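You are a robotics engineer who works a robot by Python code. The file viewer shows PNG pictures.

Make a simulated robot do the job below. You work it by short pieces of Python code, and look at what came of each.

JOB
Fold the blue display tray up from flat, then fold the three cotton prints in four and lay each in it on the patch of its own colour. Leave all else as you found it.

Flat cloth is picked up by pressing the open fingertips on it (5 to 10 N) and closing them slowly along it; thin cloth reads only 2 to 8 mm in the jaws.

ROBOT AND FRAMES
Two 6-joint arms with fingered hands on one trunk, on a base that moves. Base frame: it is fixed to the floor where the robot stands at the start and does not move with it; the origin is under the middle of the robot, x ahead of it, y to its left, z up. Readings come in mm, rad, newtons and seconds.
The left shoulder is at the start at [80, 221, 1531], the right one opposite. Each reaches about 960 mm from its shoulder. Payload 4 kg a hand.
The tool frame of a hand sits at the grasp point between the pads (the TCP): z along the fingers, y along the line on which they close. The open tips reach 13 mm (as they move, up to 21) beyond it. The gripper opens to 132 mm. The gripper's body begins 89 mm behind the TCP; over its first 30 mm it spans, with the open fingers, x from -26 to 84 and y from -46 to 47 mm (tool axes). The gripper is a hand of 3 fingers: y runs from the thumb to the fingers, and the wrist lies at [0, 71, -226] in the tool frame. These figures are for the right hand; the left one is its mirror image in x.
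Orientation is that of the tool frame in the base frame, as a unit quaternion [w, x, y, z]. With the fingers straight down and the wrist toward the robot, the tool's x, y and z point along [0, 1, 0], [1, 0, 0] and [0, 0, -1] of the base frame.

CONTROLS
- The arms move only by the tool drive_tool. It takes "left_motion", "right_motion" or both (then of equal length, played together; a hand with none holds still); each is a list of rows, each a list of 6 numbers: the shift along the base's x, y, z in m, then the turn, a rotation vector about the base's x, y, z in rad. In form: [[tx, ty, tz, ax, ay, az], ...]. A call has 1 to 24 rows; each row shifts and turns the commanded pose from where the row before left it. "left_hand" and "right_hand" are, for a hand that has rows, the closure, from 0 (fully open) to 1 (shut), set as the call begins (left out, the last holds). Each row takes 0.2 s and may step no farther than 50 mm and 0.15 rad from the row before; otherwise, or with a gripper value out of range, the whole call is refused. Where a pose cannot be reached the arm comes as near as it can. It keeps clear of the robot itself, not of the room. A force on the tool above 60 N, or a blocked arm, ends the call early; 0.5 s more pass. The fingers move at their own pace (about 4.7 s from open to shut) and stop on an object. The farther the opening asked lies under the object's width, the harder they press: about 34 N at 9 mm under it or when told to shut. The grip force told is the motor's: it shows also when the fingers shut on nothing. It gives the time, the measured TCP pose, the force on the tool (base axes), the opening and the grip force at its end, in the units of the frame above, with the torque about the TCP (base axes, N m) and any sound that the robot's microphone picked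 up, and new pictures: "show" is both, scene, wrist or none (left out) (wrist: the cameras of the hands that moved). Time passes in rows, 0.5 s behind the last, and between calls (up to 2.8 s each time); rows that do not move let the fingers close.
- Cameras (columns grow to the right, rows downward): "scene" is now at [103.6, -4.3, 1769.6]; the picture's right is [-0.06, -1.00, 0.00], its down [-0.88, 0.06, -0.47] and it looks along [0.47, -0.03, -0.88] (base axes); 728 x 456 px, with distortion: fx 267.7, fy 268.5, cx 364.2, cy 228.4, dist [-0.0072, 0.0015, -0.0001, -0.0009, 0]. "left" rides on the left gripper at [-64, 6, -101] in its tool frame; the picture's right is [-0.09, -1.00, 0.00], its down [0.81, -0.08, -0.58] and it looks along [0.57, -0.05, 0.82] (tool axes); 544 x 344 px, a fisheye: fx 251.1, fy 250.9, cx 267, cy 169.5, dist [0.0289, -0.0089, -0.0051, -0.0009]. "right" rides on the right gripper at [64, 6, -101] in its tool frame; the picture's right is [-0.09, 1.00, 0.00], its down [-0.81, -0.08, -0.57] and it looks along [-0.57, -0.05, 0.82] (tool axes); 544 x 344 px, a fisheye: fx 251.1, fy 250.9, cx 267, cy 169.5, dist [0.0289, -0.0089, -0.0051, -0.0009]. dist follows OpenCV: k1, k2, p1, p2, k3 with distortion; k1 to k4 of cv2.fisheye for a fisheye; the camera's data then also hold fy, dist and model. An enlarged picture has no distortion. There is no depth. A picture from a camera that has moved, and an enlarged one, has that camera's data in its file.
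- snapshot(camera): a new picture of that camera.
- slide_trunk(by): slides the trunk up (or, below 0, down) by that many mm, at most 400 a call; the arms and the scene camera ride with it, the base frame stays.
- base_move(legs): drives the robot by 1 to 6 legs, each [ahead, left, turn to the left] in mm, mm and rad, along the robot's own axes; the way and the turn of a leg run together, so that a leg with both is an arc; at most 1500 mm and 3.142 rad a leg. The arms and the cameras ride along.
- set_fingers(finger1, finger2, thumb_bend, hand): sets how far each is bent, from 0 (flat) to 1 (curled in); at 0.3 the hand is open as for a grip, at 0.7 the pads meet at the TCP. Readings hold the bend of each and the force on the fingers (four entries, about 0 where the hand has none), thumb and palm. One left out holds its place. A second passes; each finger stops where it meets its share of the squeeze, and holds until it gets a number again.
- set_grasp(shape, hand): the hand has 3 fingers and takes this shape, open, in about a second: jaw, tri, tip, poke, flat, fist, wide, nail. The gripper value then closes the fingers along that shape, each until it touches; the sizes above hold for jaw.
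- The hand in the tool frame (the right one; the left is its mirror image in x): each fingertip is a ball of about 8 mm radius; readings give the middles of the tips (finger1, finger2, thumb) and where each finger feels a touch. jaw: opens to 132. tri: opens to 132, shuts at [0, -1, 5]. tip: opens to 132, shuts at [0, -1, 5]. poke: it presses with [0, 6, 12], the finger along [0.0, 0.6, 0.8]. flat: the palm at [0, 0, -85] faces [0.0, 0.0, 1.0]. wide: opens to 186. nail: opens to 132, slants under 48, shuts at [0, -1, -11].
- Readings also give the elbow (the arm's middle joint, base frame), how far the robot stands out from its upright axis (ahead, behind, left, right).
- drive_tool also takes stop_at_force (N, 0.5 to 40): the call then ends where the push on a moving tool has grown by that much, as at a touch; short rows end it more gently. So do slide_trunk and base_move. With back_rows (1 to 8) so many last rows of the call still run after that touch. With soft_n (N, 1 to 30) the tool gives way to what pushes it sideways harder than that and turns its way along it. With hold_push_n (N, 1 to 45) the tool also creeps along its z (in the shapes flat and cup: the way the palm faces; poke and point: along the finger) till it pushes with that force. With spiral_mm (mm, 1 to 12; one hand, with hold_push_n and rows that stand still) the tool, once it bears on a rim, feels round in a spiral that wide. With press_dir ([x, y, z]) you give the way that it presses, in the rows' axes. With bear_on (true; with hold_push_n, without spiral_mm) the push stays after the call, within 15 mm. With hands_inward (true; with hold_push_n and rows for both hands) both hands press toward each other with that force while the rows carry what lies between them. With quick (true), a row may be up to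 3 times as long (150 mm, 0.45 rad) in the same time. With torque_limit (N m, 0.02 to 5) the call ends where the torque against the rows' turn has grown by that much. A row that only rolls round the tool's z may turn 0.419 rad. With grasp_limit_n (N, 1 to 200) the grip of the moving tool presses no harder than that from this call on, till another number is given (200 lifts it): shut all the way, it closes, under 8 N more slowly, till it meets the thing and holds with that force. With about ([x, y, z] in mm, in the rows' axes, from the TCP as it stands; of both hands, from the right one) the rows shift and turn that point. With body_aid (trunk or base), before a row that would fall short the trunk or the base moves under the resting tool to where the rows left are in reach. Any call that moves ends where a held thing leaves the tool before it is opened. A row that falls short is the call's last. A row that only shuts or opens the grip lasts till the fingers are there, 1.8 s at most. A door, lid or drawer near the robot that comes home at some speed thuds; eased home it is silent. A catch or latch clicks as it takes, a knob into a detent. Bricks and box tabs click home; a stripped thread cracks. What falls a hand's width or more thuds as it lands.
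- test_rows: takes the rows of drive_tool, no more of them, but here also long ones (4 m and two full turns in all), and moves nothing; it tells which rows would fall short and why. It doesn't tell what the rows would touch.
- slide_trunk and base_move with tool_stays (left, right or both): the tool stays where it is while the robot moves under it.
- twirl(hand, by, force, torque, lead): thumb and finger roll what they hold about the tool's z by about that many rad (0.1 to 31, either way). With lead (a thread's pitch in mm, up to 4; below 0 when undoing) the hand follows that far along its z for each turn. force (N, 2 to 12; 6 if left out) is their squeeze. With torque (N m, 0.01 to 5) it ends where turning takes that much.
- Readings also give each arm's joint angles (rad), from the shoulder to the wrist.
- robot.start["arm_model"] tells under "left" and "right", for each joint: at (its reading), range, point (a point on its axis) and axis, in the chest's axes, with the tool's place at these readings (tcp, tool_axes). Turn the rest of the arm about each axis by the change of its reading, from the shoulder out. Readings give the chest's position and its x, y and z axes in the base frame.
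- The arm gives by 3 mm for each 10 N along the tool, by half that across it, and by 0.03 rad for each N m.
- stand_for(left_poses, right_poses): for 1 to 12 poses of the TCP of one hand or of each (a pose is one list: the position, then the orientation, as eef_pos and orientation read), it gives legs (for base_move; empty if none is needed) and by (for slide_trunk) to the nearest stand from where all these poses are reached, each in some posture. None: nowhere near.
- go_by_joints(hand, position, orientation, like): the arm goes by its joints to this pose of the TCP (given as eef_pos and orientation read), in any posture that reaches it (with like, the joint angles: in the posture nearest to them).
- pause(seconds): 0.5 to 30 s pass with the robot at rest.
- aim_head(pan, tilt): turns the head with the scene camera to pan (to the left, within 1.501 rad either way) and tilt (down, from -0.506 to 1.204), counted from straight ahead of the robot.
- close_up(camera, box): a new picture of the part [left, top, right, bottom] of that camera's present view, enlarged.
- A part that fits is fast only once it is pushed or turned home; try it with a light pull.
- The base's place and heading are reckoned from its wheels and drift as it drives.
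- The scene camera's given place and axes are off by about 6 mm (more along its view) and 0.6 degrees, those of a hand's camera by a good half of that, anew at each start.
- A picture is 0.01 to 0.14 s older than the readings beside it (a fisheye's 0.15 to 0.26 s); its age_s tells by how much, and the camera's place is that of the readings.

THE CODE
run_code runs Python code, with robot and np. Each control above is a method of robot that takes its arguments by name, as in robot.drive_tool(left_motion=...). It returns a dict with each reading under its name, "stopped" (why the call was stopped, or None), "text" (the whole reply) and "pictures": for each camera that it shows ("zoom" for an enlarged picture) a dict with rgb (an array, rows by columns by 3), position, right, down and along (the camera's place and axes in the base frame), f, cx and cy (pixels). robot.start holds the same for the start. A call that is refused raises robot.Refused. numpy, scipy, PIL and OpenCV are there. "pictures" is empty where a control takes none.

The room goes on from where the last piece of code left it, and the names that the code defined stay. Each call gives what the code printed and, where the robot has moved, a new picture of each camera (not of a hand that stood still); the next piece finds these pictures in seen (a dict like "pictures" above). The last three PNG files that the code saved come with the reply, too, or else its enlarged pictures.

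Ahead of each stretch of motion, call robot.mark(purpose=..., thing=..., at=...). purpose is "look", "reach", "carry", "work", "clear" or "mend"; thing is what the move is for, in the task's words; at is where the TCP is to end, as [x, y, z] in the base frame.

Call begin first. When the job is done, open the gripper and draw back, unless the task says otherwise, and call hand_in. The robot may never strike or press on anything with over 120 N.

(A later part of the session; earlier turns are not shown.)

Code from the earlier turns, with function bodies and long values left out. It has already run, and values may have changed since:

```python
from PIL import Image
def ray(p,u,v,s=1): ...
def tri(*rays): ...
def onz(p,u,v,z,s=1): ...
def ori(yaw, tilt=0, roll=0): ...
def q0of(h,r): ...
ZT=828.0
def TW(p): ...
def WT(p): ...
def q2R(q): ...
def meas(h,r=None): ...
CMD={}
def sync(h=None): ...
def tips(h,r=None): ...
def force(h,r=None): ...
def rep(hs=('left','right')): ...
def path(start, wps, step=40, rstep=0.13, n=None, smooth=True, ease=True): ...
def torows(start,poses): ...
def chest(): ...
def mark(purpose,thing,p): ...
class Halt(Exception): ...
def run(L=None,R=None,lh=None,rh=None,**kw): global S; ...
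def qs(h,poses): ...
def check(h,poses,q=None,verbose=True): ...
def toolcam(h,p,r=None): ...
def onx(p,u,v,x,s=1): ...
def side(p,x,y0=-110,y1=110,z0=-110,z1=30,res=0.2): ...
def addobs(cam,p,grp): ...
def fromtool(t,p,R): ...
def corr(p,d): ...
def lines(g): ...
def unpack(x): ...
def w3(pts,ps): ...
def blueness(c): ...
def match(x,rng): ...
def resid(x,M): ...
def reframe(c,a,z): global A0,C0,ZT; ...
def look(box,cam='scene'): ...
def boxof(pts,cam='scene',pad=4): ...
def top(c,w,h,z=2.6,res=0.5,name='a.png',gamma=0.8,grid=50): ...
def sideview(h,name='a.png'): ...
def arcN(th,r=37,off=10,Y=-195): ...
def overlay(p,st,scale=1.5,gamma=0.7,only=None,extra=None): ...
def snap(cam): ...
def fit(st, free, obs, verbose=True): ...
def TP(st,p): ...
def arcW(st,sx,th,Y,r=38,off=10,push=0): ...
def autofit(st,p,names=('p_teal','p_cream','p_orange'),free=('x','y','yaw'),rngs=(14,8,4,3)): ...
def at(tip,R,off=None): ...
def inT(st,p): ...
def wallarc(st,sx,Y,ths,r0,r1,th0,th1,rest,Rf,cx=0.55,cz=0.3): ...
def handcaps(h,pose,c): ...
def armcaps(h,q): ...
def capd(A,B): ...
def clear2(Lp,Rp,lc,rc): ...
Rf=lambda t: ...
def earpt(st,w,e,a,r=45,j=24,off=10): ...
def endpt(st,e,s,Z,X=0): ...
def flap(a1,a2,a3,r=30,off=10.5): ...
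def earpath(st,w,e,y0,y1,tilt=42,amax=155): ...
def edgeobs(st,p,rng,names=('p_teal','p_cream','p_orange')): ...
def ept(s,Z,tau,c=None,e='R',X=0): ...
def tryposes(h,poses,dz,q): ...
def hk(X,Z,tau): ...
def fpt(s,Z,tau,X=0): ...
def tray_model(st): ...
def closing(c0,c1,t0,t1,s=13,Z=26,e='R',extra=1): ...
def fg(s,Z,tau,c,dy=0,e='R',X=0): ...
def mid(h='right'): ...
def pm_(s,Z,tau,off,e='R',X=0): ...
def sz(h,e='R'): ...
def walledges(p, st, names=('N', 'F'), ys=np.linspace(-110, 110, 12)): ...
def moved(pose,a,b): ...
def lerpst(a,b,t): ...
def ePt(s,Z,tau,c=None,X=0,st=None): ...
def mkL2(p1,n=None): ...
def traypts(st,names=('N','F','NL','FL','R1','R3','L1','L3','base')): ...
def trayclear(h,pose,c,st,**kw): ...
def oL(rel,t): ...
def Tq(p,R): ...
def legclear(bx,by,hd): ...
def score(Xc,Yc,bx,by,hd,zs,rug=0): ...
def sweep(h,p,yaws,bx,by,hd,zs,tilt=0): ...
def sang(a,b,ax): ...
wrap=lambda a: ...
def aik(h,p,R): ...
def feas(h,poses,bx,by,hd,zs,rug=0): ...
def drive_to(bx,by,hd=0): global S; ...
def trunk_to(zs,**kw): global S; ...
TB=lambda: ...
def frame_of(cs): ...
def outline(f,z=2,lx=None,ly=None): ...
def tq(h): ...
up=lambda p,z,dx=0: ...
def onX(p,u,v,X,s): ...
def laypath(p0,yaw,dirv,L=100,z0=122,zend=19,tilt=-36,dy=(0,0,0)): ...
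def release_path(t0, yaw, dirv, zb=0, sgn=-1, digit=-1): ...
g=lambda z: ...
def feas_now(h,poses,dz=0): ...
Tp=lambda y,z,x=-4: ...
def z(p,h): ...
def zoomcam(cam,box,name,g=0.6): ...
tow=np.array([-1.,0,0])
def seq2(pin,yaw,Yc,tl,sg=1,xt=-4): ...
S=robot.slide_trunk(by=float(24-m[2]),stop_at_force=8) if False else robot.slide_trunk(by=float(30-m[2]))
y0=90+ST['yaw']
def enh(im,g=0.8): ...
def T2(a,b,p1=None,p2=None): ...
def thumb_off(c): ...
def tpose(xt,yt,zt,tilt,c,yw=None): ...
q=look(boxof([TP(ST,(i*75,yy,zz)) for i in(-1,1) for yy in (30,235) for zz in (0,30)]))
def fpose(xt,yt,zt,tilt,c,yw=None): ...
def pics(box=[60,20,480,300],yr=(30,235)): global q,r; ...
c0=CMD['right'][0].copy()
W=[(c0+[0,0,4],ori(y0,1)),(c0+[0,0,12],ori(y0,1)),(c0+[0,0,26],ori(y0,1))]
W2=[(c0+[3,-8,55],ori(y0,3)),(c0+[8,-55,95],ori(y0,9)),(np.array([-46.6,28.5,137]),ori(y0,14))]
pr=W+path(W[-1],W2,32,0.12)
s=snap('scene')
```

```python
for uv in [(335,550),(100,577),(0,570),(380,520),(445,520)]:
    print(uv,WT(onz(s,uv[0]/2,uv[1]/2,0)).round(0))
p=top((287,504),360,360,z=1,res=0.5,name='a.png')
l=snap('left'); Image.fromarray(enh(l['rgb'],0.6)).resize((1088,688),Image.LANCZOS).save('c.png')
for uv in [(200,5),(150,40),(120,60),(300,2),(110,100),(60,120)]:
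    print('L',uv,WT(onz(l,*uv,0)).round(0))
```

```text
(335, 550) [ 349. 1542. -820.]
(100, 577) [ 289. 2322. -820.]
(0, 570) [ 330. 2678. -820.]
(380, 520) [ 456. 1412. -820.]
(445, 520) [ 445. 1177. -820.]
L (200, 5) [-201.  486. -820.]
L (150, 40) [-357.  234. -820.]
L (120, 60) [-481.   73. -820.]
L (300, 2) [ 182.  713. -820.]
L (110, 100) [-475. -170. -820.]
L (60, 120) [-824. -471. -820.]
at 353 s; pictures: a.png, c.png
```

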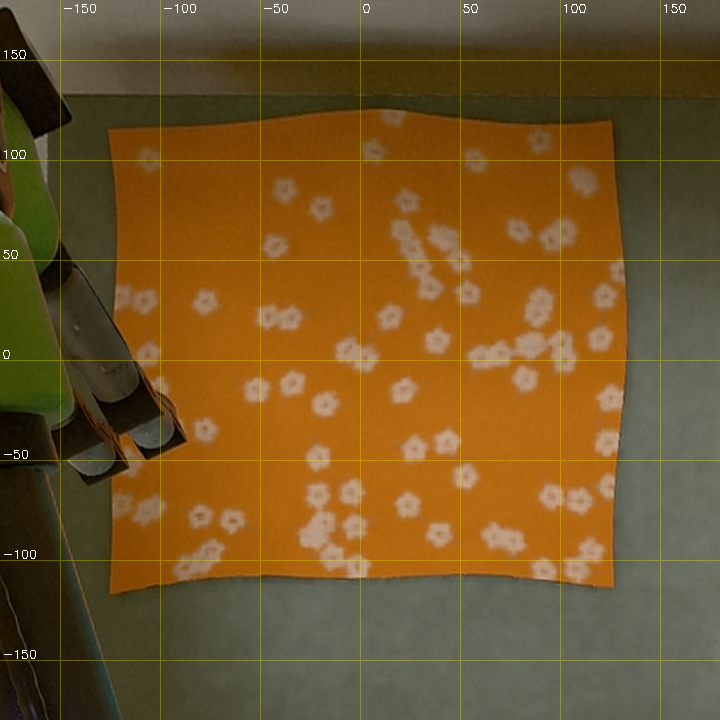

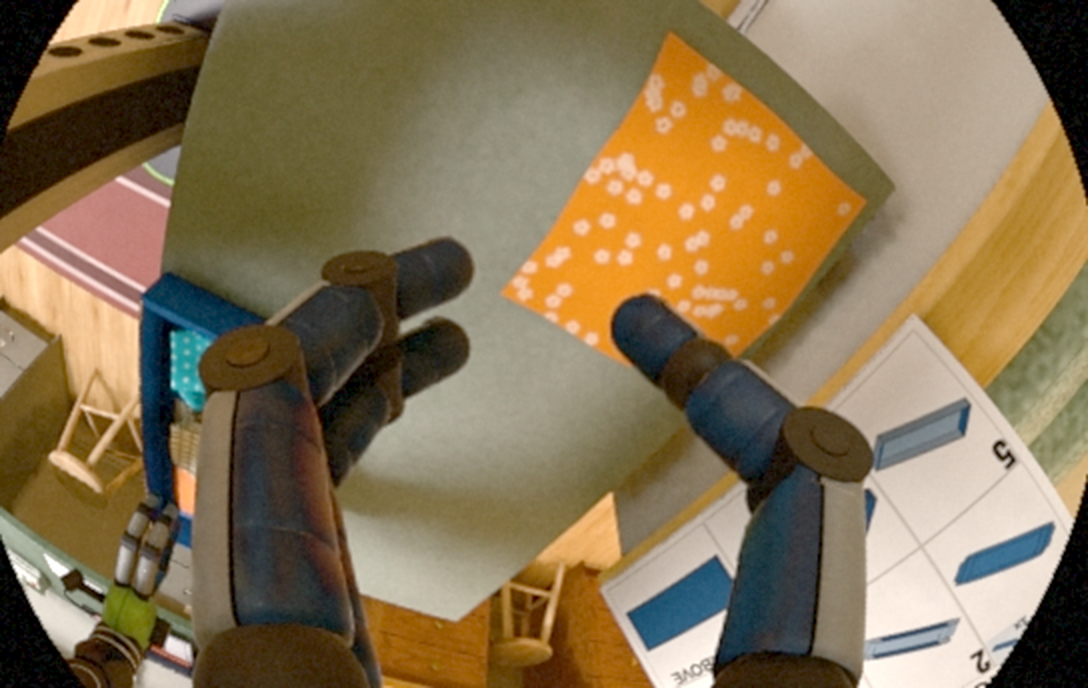

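```python
mark('reach','orange print',(289,419,14))
drive_to(-412,503,0)
p=top((287,504),360,360,z=1,res=0.5,name='a.png'); rep()
```

```text
leg [  1.49 296.24  -0.  ]
None base [-405.  504.    0.] 0.0 chest [-406.  507.  760.]
t 356.1 stopped: None
  left p [128.  819.5 275. ] cmd-p [0. 0. 0.] drot [0.0, 0.0, 0.0] F [-0.3 -0.8 -0.8] open 34.1 grip 0.1 ff [0.1, 0.0, 0.0, 0.1, 0.0, 0.1] q [ 0.16  0.09  1.93 -0.18 -1.34 -2.88]
  right p [-44.  329.  136.8] cmd-p [0. 0. 0.] drot [0.0, 0.0, 0.0] F [ 0.1  0.7 -0.6] open 71.3 grip 0.1 ff [0.1, 0.0, 0.0, 0.0, 0.1, 0.0] q [-0.2  -0.25  1.89 -0.45 -1.72 -1.42]
at 356 s; pictures: scene, right, left, a.png
```

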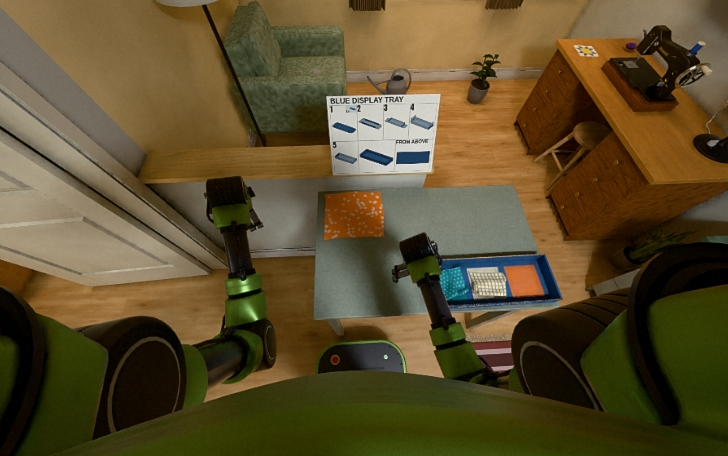

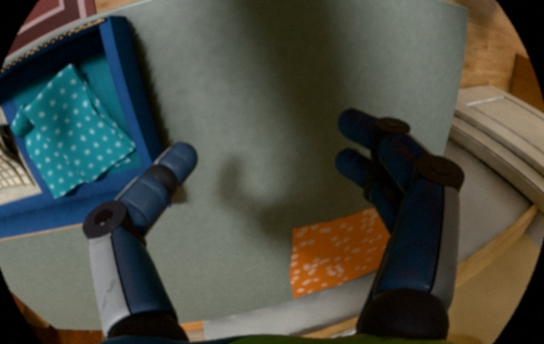

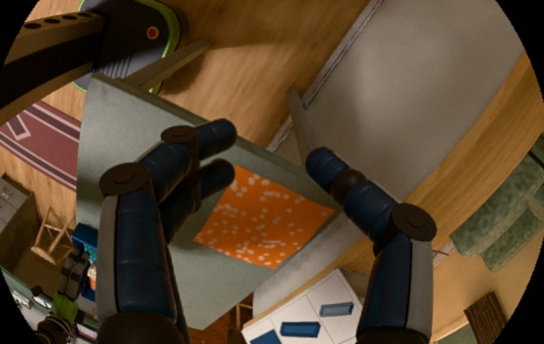

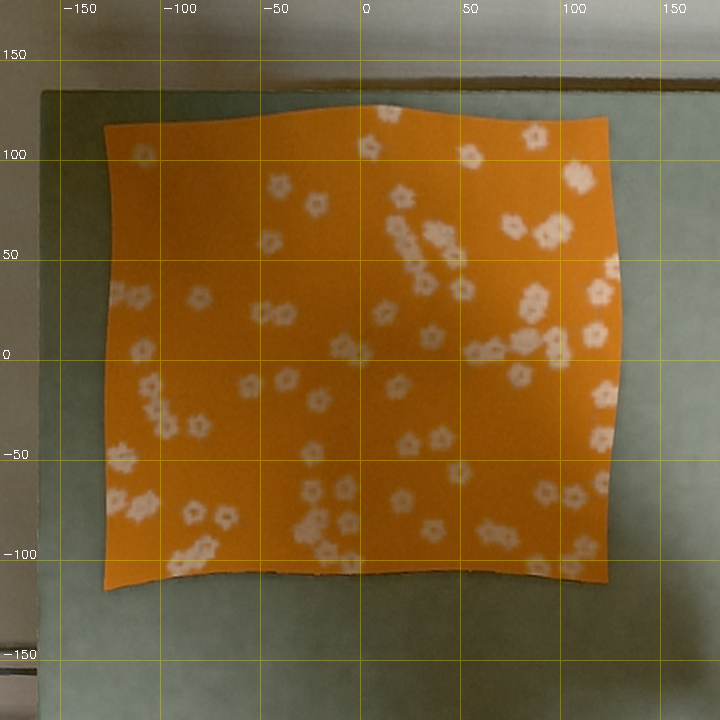

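```python
CF=frame_of([(287+u-1.5,504-r_) for r_,u in [(-128,117),(124,121.5),(124,-111.5),(-128,-115)]]); print(CF)
yaw=180+CF['yaw']
pL=TP(CF,(5,85,0)); pR=TP(CF,(5,-85,0))
WL=[(z(pL+[-45,50,0],215),ori(yaw+8)),(z(pL,180),ori(yaw))]
WR=[(np.array([120,365,175.]),ori(135,6)),(z(pR,180),ori(yaw))]
pl=path(CMD['left'],WL,38,0.14); pr=path(CMD['right'],WR,38,0.14); n=max(len(pl),len(pr))
pl=path(CMD['left'],WL,38,0.14,n=n); pr=path(CMD['right'],WR,38,0.14,n=n)
print(n, clear2(pl,pr,.74,.74), np.abs(np.array(torows(CMD['right'],pr))).max(0).round(3))
print(feas_now('left',pl).round(2)[::3]); print(feas_now('right',pr).round(2)[::2]); print(feas_now('left',pl[-1:]).round(2))
```

```text
{'x': np.float64(288.5), 'y': np.float64(506.0), 'yaw': np.float64(0.45469022459957076), 'lx': np.float64(232.5), 'ly': np.float64(252.03174403237384)}
13 (24.0, 'wrist/wrist') [0.02 0.02 0.01 0.02 0.02 0.13]
[[  0.13   0.11   1.89  -0.19  -1.33  -2.87 481.57]
 [ -0.01   0.18   1.75  -0.22  -1.27  -2.81 517.38]
 [ -0.12   0.28   1.55  -0.24  -1.17  -2.78 564.77]
 [ -0.2    0.4    1.29  -0.24  -1.04  -2.77 619.23]
 [ -0.24   0.56   0.96  -0.22  -0.85  -2.8  671.43]]
[[ -0.21  -0.21   1.86  -0.46  -1.7   -1.49 489.72]
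 [ -0.23  -0.08   1.79  -0.51  -1.63  -1.72 509.19]
 [ -0.25   0.04   1.68  -0.52  -1.52  -1.94 535.32]
 [ -0.26   0.17   1.54  -0.5   -1.37  -2.15 567.44]
 [ -0.26   0.29   1.38  -0.42  -1.19  -2.37 601.29]
 [ -0.25   0.43   1.17  -0.31  -0.99  -2.61 639.79]
 [ -0.24   0.56   0.95  -0.2   -0.84  -2.83 672.19]]
[[ -0.24   0.56   0.96  -0.22  -0.85  -2.8  671.43]]
at 356 s; pictures: none, as the robot has not moved
```

```python
mark('reach','orange print',z(pR,14))
run(pl,pr,0.735,0.735)
m=min(meas('left')[0][2],meas('right')[0][2])
S=robot.slide_trunk(by=float(20-m)); sync(); rep(); print(WT(S['chest position']))
print(tips('left'),tips('right'))
```

```text
t 362.6 stopped: None
  left p [293.3 589.8  21.4] cmd-p [0. 0. 0.] drot [0.0, 0.0, 0.0] F [-0.2 -0.5  0.2] open 34.1 grip 0.1 ff [0.0, 0.0, 0.0, 0.0, 0.0, 0.0] q [-0.25  0.53  1.01 -0.22 -0.87 -2.8 ]
  right p [294.6 419.5  21. ] cmd-p [0. 0. 0.] drot [0.0, 0.0, 0.0] F [ 0.4 -0.4 -0.3] open 34.3 grip 0.1 ff [0.1, 0.1, 0.1, 0.1, 0.0, 0.0] q [-0.24  0.54  1.   -0.2  -0.86 -2.84]
[-403.24  504.52  600.5 ]
[[268.72 601.59  16.17]
 [268.17 578.28  15.75]
 [319.24 590.03  17.7 ]] [[270.68 407.48  15.8 ]
 [269.12 430.96  15.6 ]
 [321.05 419.93  16.9 ]]
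at 363 s; pictures: scene, right, left
```

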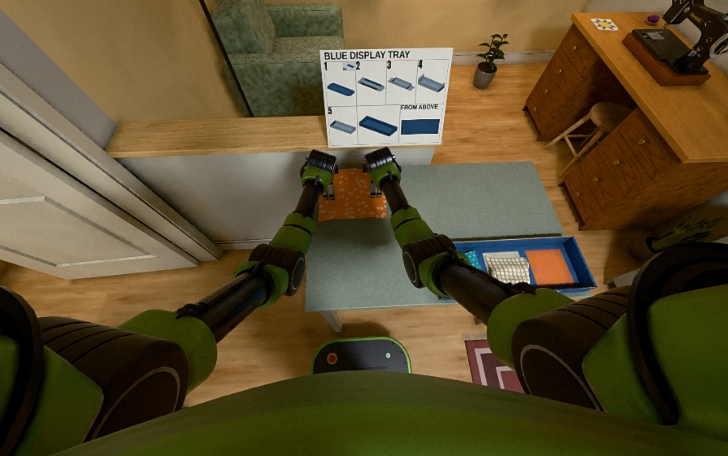

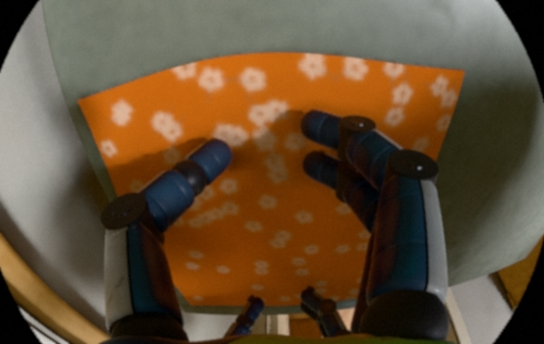

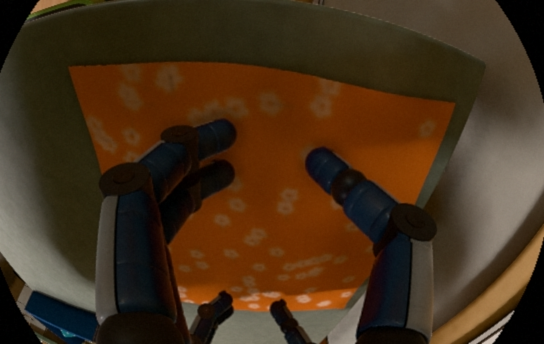

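```python
for h,uvs in (('right',[(78,101),(464,71)]),('left',[(69,66),(455,103)])):
    P=np.array([WT(onz(seen[h],*uv,ZT+1.5)) for uv in uvs]); print(h,P.round(1),P.mean(0).round(1),meas(h)[0].round(1))
```

```text
right [[404.7 380.6   1.5]
 [178.1 380.    1.5]] [291.4 380.3   1.5] [294.6 419.5  21. ]
left [[174.6 629.4   1.5]
 [403.9 628.9   1.5]] [289.2 629.1   1.5] [293.3 589.8  21.4]
at 363 s; pictures: none, as the robot has not moved
```

```python
cl,cr=CMD['left'],CMD['right']
run([(z(cl[0],17),cl[1])],[(z(cr[0],17),cr[1])])
run([CMD['left']]*5,[CMD['right']]*5,hold_push_n=7); rep()
mark('work','orange print',z(pR,14))
run([CMD['left']]*9,[CMD['right']]*9,1,1,hold_push_n=7,grasp_limit_n=20); rep()
print(tips('left'),tips('right'))
p=top((287,504),360,360,z=1,res=0.5,name='a.png')
zoomcam('left',[160,40,400,220],'b.png'); zoomcam('right',[150,30,390,210],'c.png');
```

```text
t 364.9 stopped: None
  >> left_mean force: [-1.3, 0.0, 5.87]
  >> right_mean force: [-0.33, -0.89, 5.41]
  left p [293.4 589.6  14.4] cmd-p [0. 0. 0.] drot [0.0, 0.0, 0.0] F [-1.3  0.8  8. ] open 35.0 grip 0.0 ff [0.1, 0.0, 0.1, 0.0, 0.0, 0.0] q [-0.25  0.55  0.96 -0.23 -0.84 -2.79]
  right p [294.3 419.6  14.7] cmd-p [0. 0. 0.] drot [0.0, 0.0, 0.0] F [-1.  -1.1  6.9] open 35.5 grip 0.0 ff [0.0, 0.0, 0.0, 0.1, 0.0, 0.1] q [-0.24  0.55  0.96 -0.2  -0.83 -2.83]
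t 369.2 stopped: None
  >> left_mean force: [1.36, -1.58, 6.69]
  >> right_mean force: [-0.06, 1.47, 6.4]
  left p [294.8 589.   14.7] cmd-p [0. 0. 0.] drot [0.0, 0.0, 0.0] F [-0.1 -2.1  7.9] open 0.0 grip 19.8 ff [0.1, 0.1, 0.0, 0.0, 0.1, 0.0] q [-0.25  0.55  0.96 -0.23 -0.83 -2.79]
  right p [294.9 420.2  14.5] cmd-p [0. 0. 0.] drot [0.0, 0.0, 0.0] F [0.9 1.2 6.2] open 2.2 grip 19.9 ff [0.0, 0.0, 0.1, 0.1, 0.0, 0.0] q [-0.24  0.55  0.96 -0.2  -0.83 -2.83]
[[288.47 600.57   9.56]
 [287.12 577.06   9.42]
 [297.57 589.27  11.92]] [[288.26 407.54   9.52]
 [289.8  431.26   8.91]
 [304.11 420.7   11.55]]
at 369 s; pictures: scene, right, left, a.png, b.png, c.png
```

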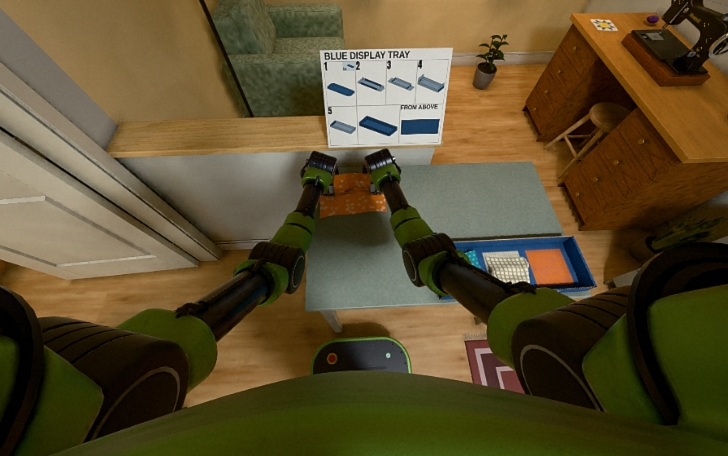

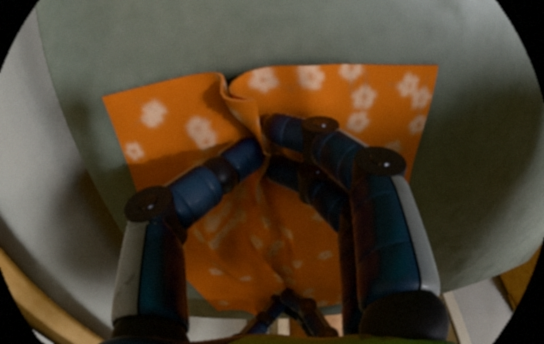

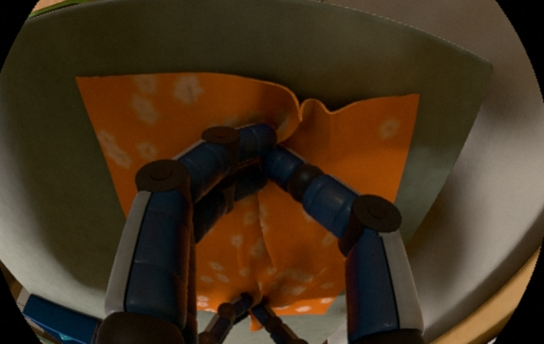

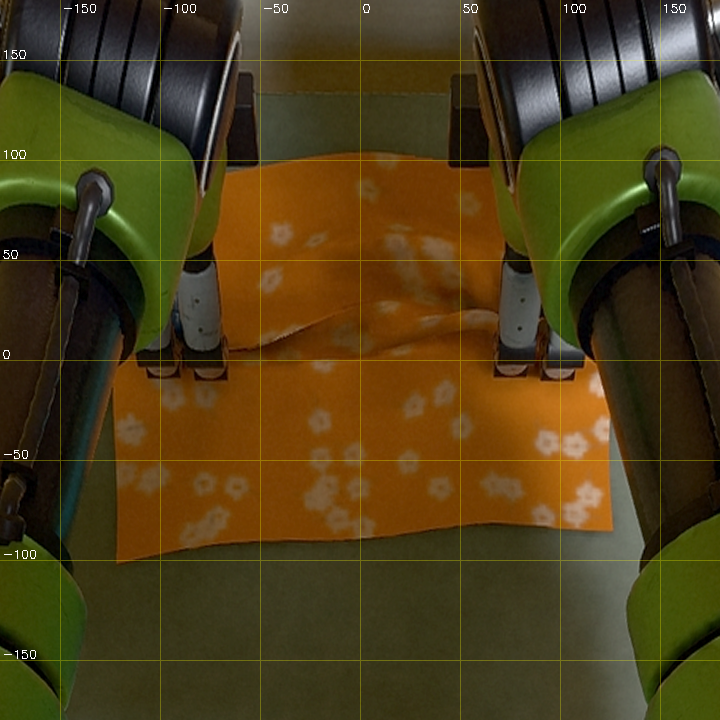

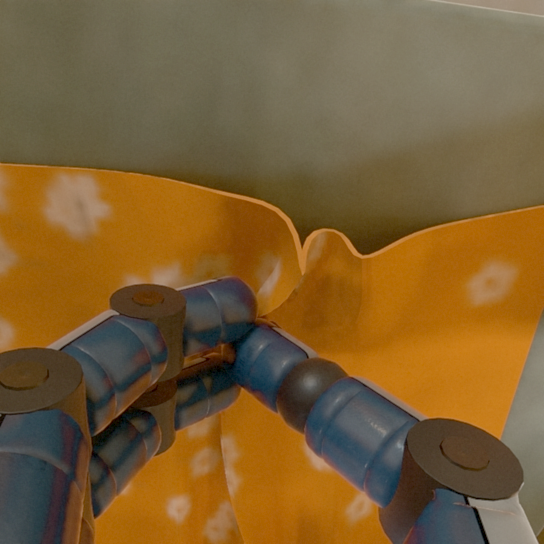

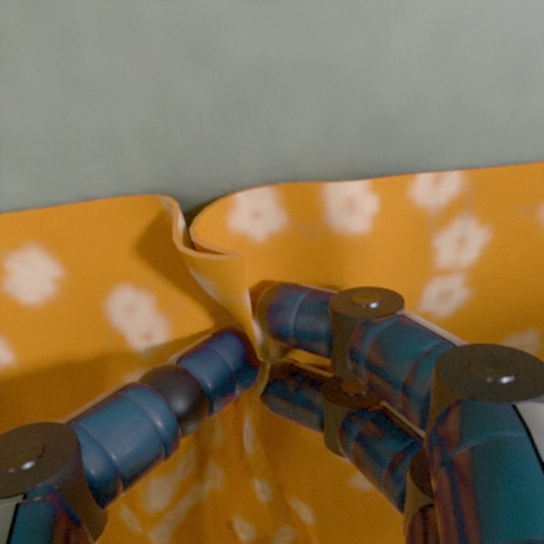

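```python
for h,uvs in (('right',[(103,96),(437,66)]),('left',[(76,77),(418,95)])):
    P=np.array([WT(onz(seen[h],*uv,ZT+1.5)) for uv in uvs]); print(h,P.round(1),P.mean(0).round(1),meas(h)[0].round(1))
pL0=CMD['left'][0].copy(); pR0=CMD['right'][0].copy()
mark('work','orange print',z(pR0,122))
zs=[22,36,54,74,94,110,120,125]
run([(z(pL0,h),ori(yaw)) for i,h in enumerate(zs)],[(z(pR0,h),ori(yaw)) for i,h in enumerate(zs)]); rep()
p=top((300,504),360,360,z=1,res=0.5,name='a.png')
zl=zoomcam('left',[180,20,380,220],'b.png'); zr=zoomcam('right',[160,10,360,210],'c.png');
```

```text
right [[379.7 380.8   1.5]
 [205.  378.1   1.5]] [292.4 379.5   1.5] [294.9 420.2  14.5]
left [[186.8 623.3   1.5]
 [370.9 628.    1.5]] [278.8 625.7   1.5] [294.8 589.   14.7]
t 371.6 stopped: None
  left p [293.2 589.5 121.1] cmd-p [ 1.6 -0.5  3.9] drot [0.001, -0.009, 0.003] F [-0.3 -1.  -0.6] open 0.0 grip 20.3 ff [0.0, 0.0, 0.0, 0.1, 0.1, 0.1] q [-0.24  0.54  1.29 -0.17 -1.16 -2.88]
  right p [294.  419.3 121.4] cmd-p [0.9 0.9 3.6] drot [0.003, -0.005, 0.004] F [ 0.3  0.5 -0.3] open 1.7 grip 19.6 ff [0.0, 0.0, 0.0, 0.0, 0.1, 0.1] q [-0.24  0.54  1.29 -0.17 -1.15 -2.89]
at 372 s; pictures: scene, right, left, a.png, b.png, c.png
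```

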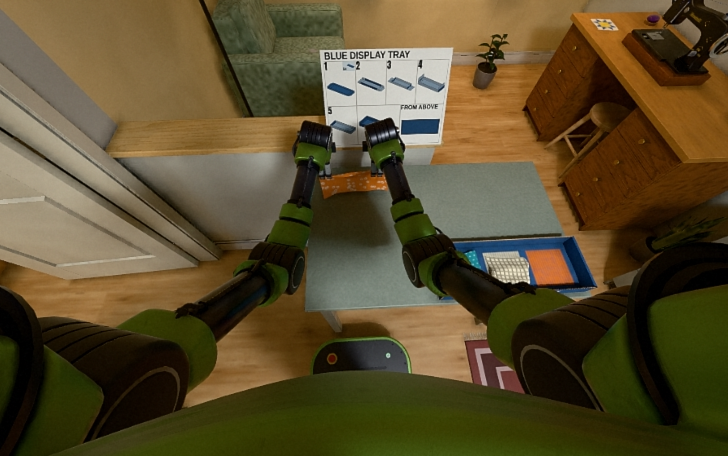

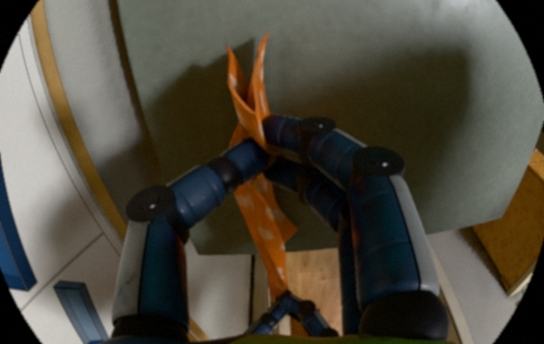

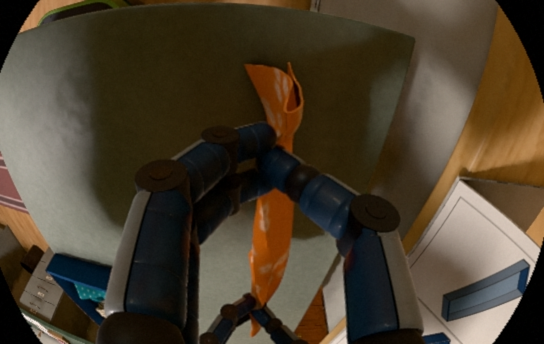

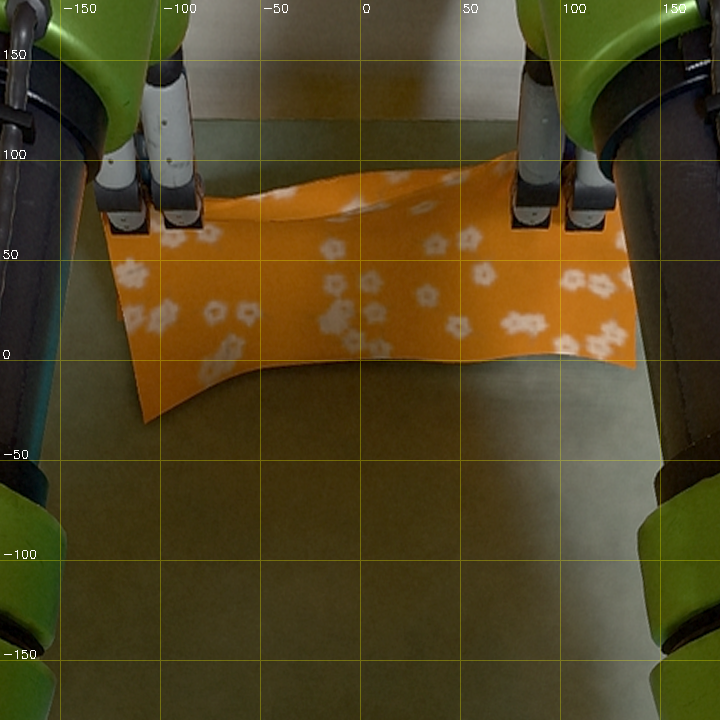

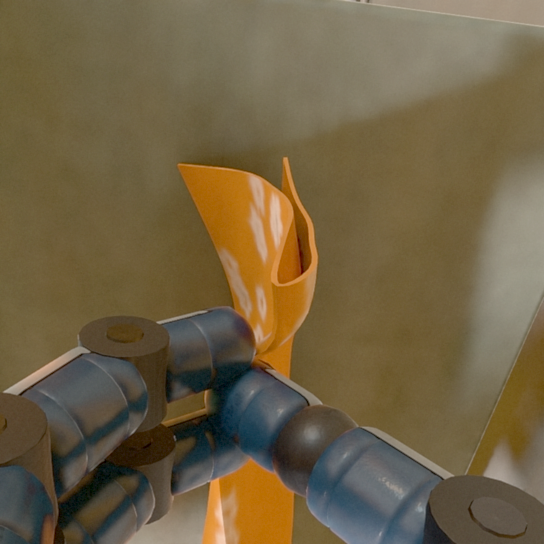

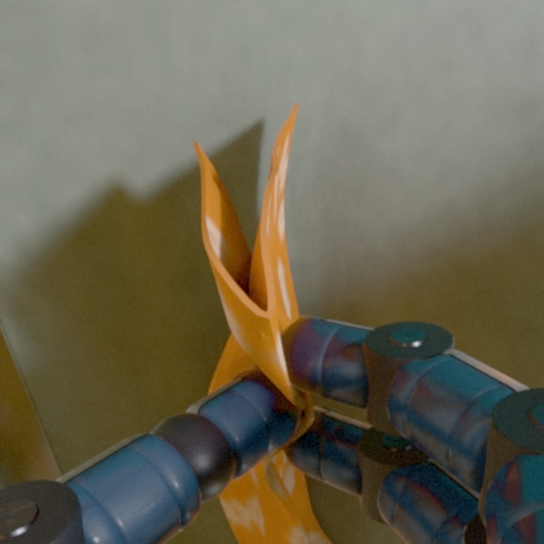

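```python
def sray(p,c,r_,u,zz=1):
    P=TW((c[0]+u,c[1]-r_,zz)); o=np.array(p['position']); d=P-o; return o,d/np.linalg.norm(d)
for nm,ra,rb in [('near-left',ray(zl,178,164),sray(p,(300,504),-108,-31)),('far-left',ray(zl,286,157),sray(p,(300,504),-121,20)),('near-right',ray(zr,297,103),sray(p,(300,504),137.5,-4))]:
    x,e=tri(ra,rb); print(nm,WT(x).round(1),e)
o,d=ray(zr,195,141)
print([WT(o+d*s_).round(0).tolist() for s_ in (170,190,210,230)])
o,d=ray(zl,286,157)
print([WT(o+d*s_).round(0).tolist() for s_ in (170,190,210,230)])
print(tips('left'),tips('right'))
```

```text
near-left [269.8 610.    1.5] [2.2, 2.2]
far-left [306.3 619.8  21.2] [2.5, 2.5]
near-right [287.6 368.5  12.7] [0.2, 0.2]
[[316.0, 372.0, 56.0], [319.0, 374.0, 36.0], [322.0, 376.0, 17.0], [325.0, 378.0, -3.0]]
[[304.0, 624.0, 57.0], [306.0, 620.0, 37.0], [308.0, 617.0, 17.0], [310.0, 613.0, -2.0]]
[[286.82 601.11 116.04]
 [289.76 576.82 117.55]
 [294.31 589.35 119.19]] [[289.17 407.61 118.56]
 [290.58 430.71 116.88]
 [301.73 419.46 118.86]]
at 372 s; pictures: none, as the robot has not moved
```

```python
def laypath2(p0,yaw,dirv,K,tilt=-36,dy=(0,0,0)):
    return [(np.r_[p0[:2],zz]+np.array(dirv)*d+np.array(dy)*min(1,k*3),ori(yaw,tilt*k)) for d,zz,k in K]
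pL1=CMD['left'][0].copy(); pR1=CMD['right'][0].copy()
KL=[(3,133,.08),(16,134,.2),(36,126,.33),(58,113,.46),(80,95,.6),(100,73,.74),(118,50,.87),(133,28,.97),(139,20,1)]
KR=[(3,129,.08),(16,128,.2),(36,119,.33),(58,106,.46),(80,89,.6),(100,69,.74),(118,48,.87),(133,27,.97),(139,19,1)]
LL=laypath2(pL1,yaw+3,tow,KL,dy=(0,0.5,0)); RR=laypath2(pR1,yaw-1,tow,KR,dy=(0,-0.5,0))
pl=path(CMD['left'],LL,20,0.1); pr=path(CMD['right'],RR,20,0.1); n=max(len(pl),len(pr))
pl=path(CMD['left'],LL,20,0.1,n=n); pr=path(CMD['right'],RR,20,0.1,n=n)
print(n,clear2(pl,pr,1,1)); print(qs('left',pl).round(2)[::2]); print(qs('right',pr).round(2)[::2])
print([p_.round(0).tolist() for p_,_ in pl])
```

```text
12 (10.6, 'wrist/wrist')
[[-0.25  0.53  1.32 -0.21 -1.15 -2.83  0.  ]
 [-0.29  0.36  1.54 -0.31 -1.07 -2.76  0.01]
 [-0.33  0.2   1.66 -0.4  -0.94 -2.68  0.01]
 [-0.37  0.07  1.71 -0.55 -0.78 -2.53  0.01]
 [-0.41 -0.04  1.7  -0.79 -0.64 -2.29  0.04]
 [-0.45 -0.11  1.64 -1.13 -0.55 -1.93  0.  ]]
[[-0.25  0.52  1.33 -0.19 -1.13 -2.87  0.  ]
 [-0.28  0.34  1.54 -0.26 -1.03 -2.82  0.01]
 [-0.31  0.19  1.66 -0.35 -0.9  -2.74  0.01]
 [-0.35  0.06  1.71 -0.49 -0.74 -2.61  0.01]
 [-0.39 -0.05  1.7  -0.72 -0.58 -2.36  0.04]
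 [-0.43 -0.12  1.64 -1.08 -0.48 -1.99  0.  ]]
[[293.0, 589.0, 131.0], [281.0, 589.0, 134.0], [264.0, 590.0, 129.0], [248.0, 590.0, 120.0], [232.0, 590.0, 110.0], [218.0, 590.0, 98.0], [205.0, 590.0, 85.0], [194.0, 590.0, 71.0], [182.0, 590.0, 57.0], [172.0, 590.0, 42.0], [161.0, 590.0, 27.0], [156.0, 590.0, 20.0]]
at 372 s; pictures: none, as the robot has not moved
```

```python
mark('work','orange print',pr[-1][0])
run(pl,pr); rep()
print(tips('left'),tips('right'))
p=top((210,504),360,300,z=3,res=0.4,name='a.png')
zl=zoomcam('left',[180,20,440,260],'b.png'); zr=zoomcam('right',[100,10,360,250],'c.png');
```

```text
t 375.2 stopped: None
  left p [154.3 590.1  15.8] cmd-p [ 1.5 -0.6  4.2] drot [0.001, -0.005, 0.0] F [-1.  -0.8  2.1] open 0.0 grip 3.3 ff [0.0, 0.0, 0.1, 0.0, 0.0, 0.0] q [-0.46 -0.13  1.62 -1.22 -0.54 -1.83]
  right p [154.2 419.2  15. ] cmd-p [1.7 0.5 4. ] drot [0.0, -0.01, 0.005] F [1.2 0.8 0.8] open 1.9 grip 20.1 ff [0.0, 0.1, 0.0, 0.1, 0.1, 0.1] q [-0.44 -0.14  1.63 -1.18 -0.48 -1.89]
[[150.47 601.51   9.07]
 [152.54 577.99   8.7 ]
 [158.05 590.46  15.76]] [[151.67 407.57   9.8 ]
 [154.15 430.64   9.36]
 [161.88 419.23  17.43]]
at 377 s; pictures: scene, right, left, a.png, b.png, c.png
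```

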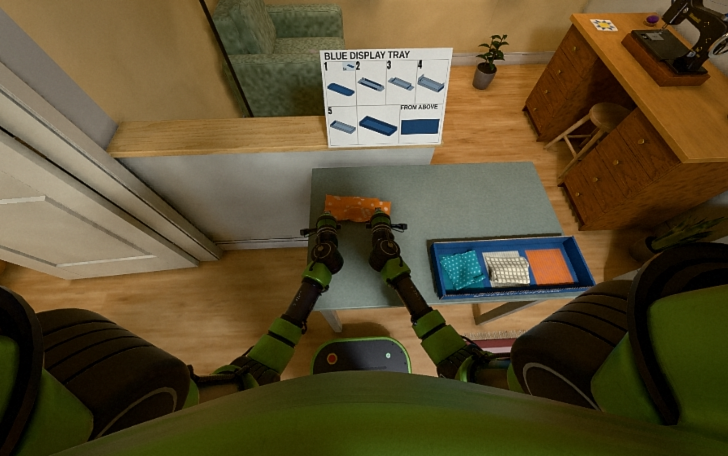

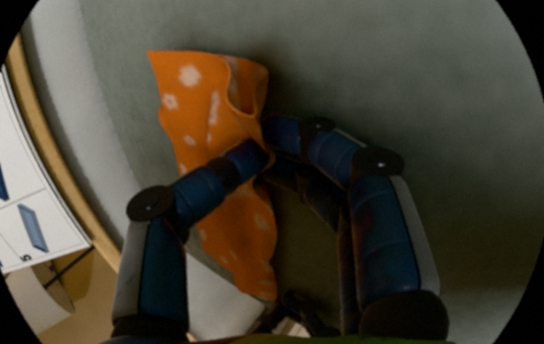

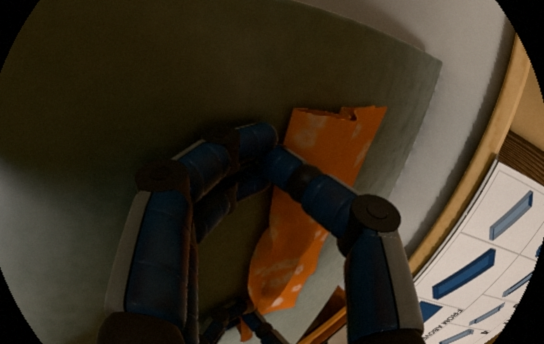

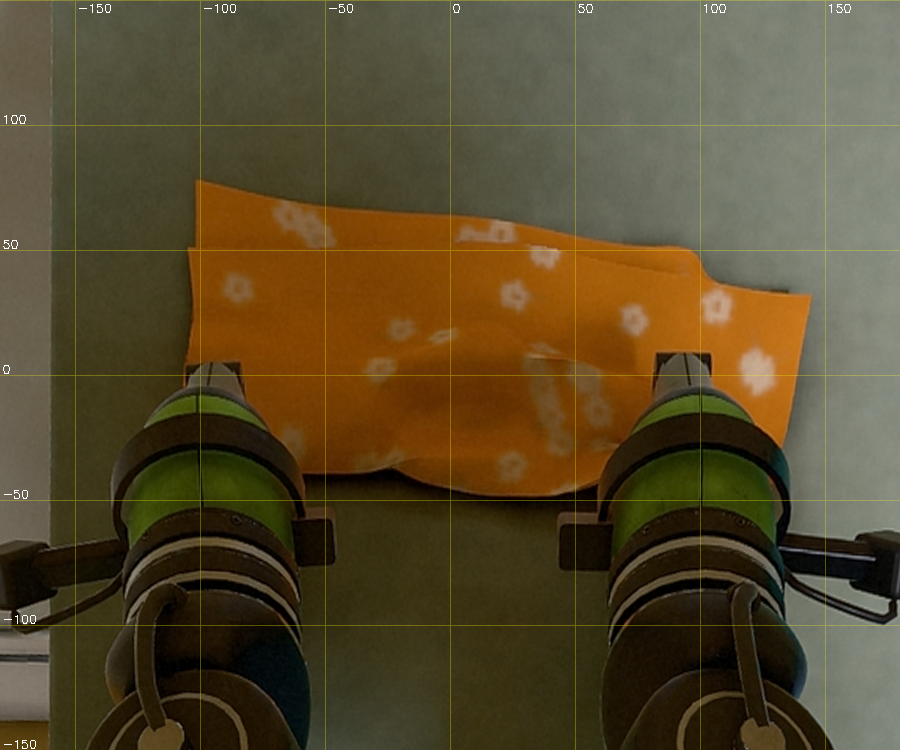

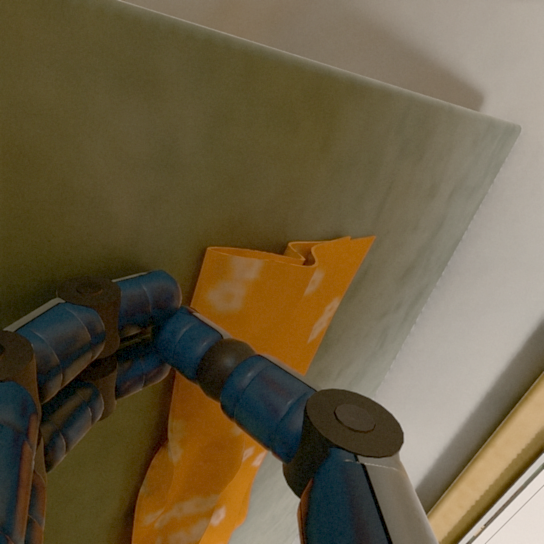

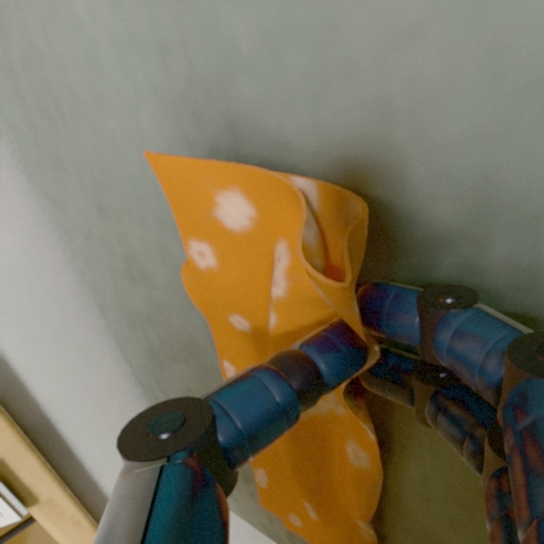

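```python
zl=robot.close_up(camera='left',box=[275,80,405,160])['pictures']['zoom']; Image.fromarray(enh(zl['rgb'],0.7)).resize((1000,1000),Image.LANCZOS).save('b.png')
zq=look(boxof([(x_,y_,0) for x_ in (150,300) for y_ in (350,630)])); Image.fromarray(enh(zq['rgb'],1.0)).resize((1456,912),Image.LANCZOS).save('a.png')
zr=robot.close_up(camera='right',box=[150,130,330,344])['pictures']['zoom']; Image.fromarray(enh(zr['rgb'],0.7)).resize((900,900),Image.LANCZOS).save('c.png')
```

```text
at 377 s; pictures: b.png, a.png, c.png
```

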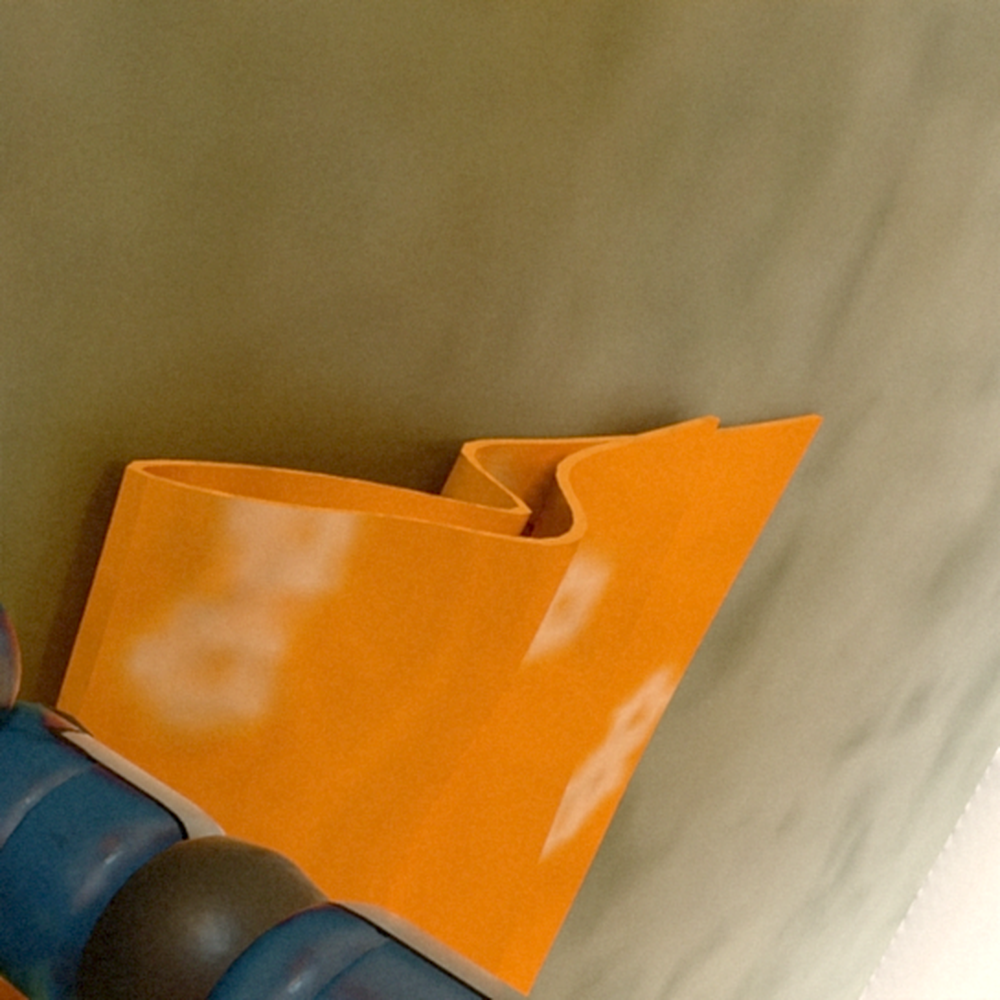

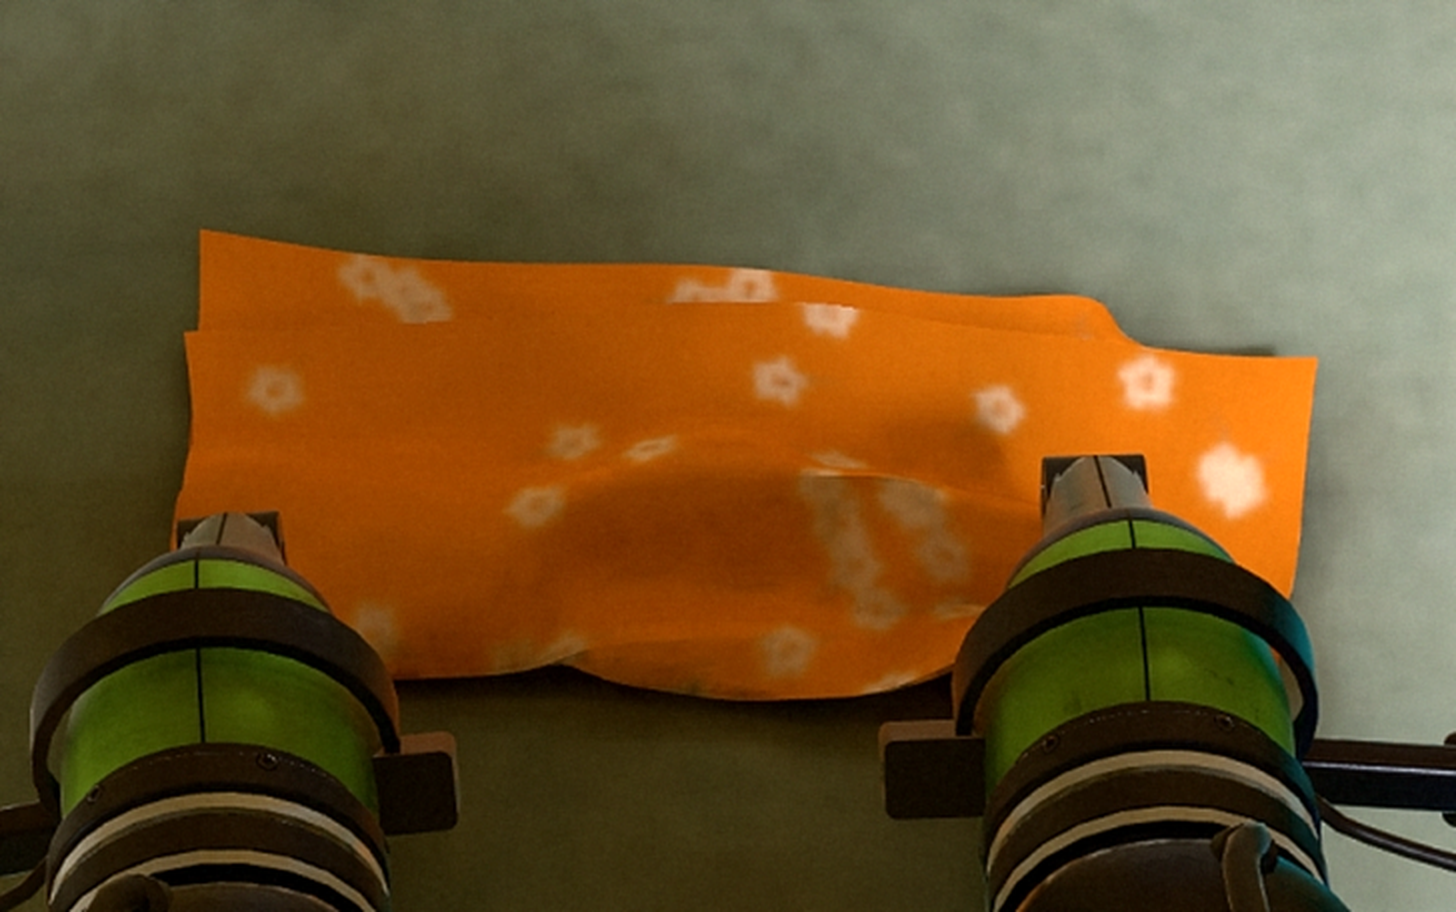

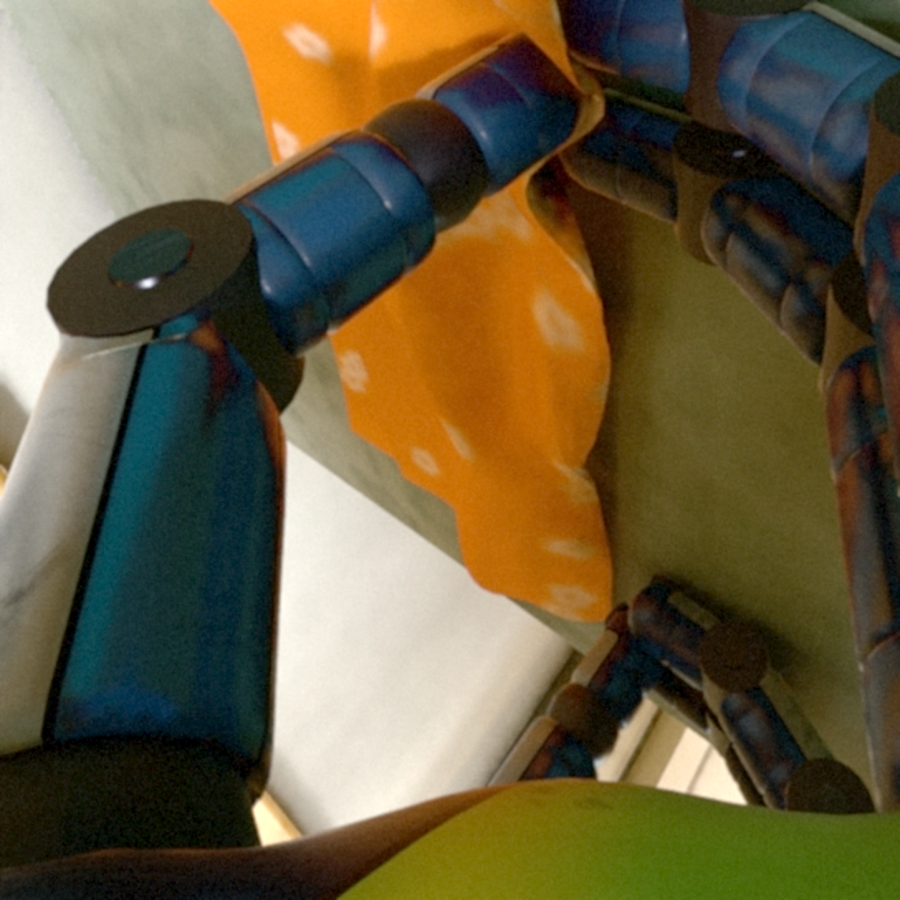

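```python
tR=tips('right')[2]
RR=release_path(tR,yaw-1,tow,zb=0.5)
c0=CMD['left'][0].copy()
LL=[(c0+[-d,dy_,dz_],ori(yaw+3+dyaw,-t)) for d,dy_,dz_,t,dyaw in [(8,0,4,31,0),(16,2,12,24,0),(24,6,24,17,1),(30,14,40,12,2),(34,28,58,9,3),(36,48,76,6,5),(37,72,90,4,8),(37,98,100,2,11)]]
R2=path(RR[-1],[(np.array([85,385,95.]),ori(yaw-14,-3)),(np.array([85,335,112.]),ori(150))],42,0.13,ease=False)
L2=path(LL[-1],[(np.array([120,770,130.]),ori(203))],n=len(R2),ease=False)
print(len(L2),clear2(LL+L2,RR+R2,.85,.85), np.abs(np.array(torows(CMD['left'],LL+L2))).max(0).round(3)); print(qs('left',LL+L2)[:,5].round(2))
mark('clear','orange print',R2[-1][0])
run(LL+L2,RR+R2,0.85,0.85); rep()
p=top((200,495),360,280,z=4,res=0.4,name='a.png')
zr=robot.close_up(camera='right',box=[130,120,430,344])['pictures']['zoom']; Image.fromarray(enh(zr['rgb'],0.7)).resize((900,900),Image.LANCZOS).save('c.png')
zl=robot.close_up(camera='left',box=[150,150,390,344])['pictures']['zoom']; Image.fromarray(enh(zl['rgb'],0.7)).resize((900,900),Image.LANCZOS).save('b.png')
```

```text
5 (12.1, 'wrist/wrist') [0.01 0.02 0.02 0.05 0.11 0.05]
[-2.07 -2.33 -2.5  -2.59 -2.66 -2.72 -2.74 -2.77 -2.78 -2.79 -2.8  -2.81 -2.82]
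t 380.5 stopped: None
  left p [119.1 771.1 126. ] cmd-p [ 0.9 -1.1  4. ] drot [0.003, -0.008, 0.002] F [ 0.2 -1.1  0.1] open 19.4 grip 0.0 ff [0.1, 0.0, 0.0, 0.0, 0.1, 0.1] q [ 0.05  0.06  1.99 -0.22 -1.4  -2.83]
  right p [ 83.7 333.9 108.5] cmd-p [1.3 1.1 3.5] drot [-0.001, -0.004, 0.002] F [-0.2  0.9 -0.2] open 20.4 grip 0.0 ff [0.0, 0.0, 0.0, 0.0, 0.0, 0.0] q [-0.24 -0.01  2.02 -0.46 -1.48 -2.46]
at 381 s; pictures: scene, right, left, a.png, c.png, b.png
```

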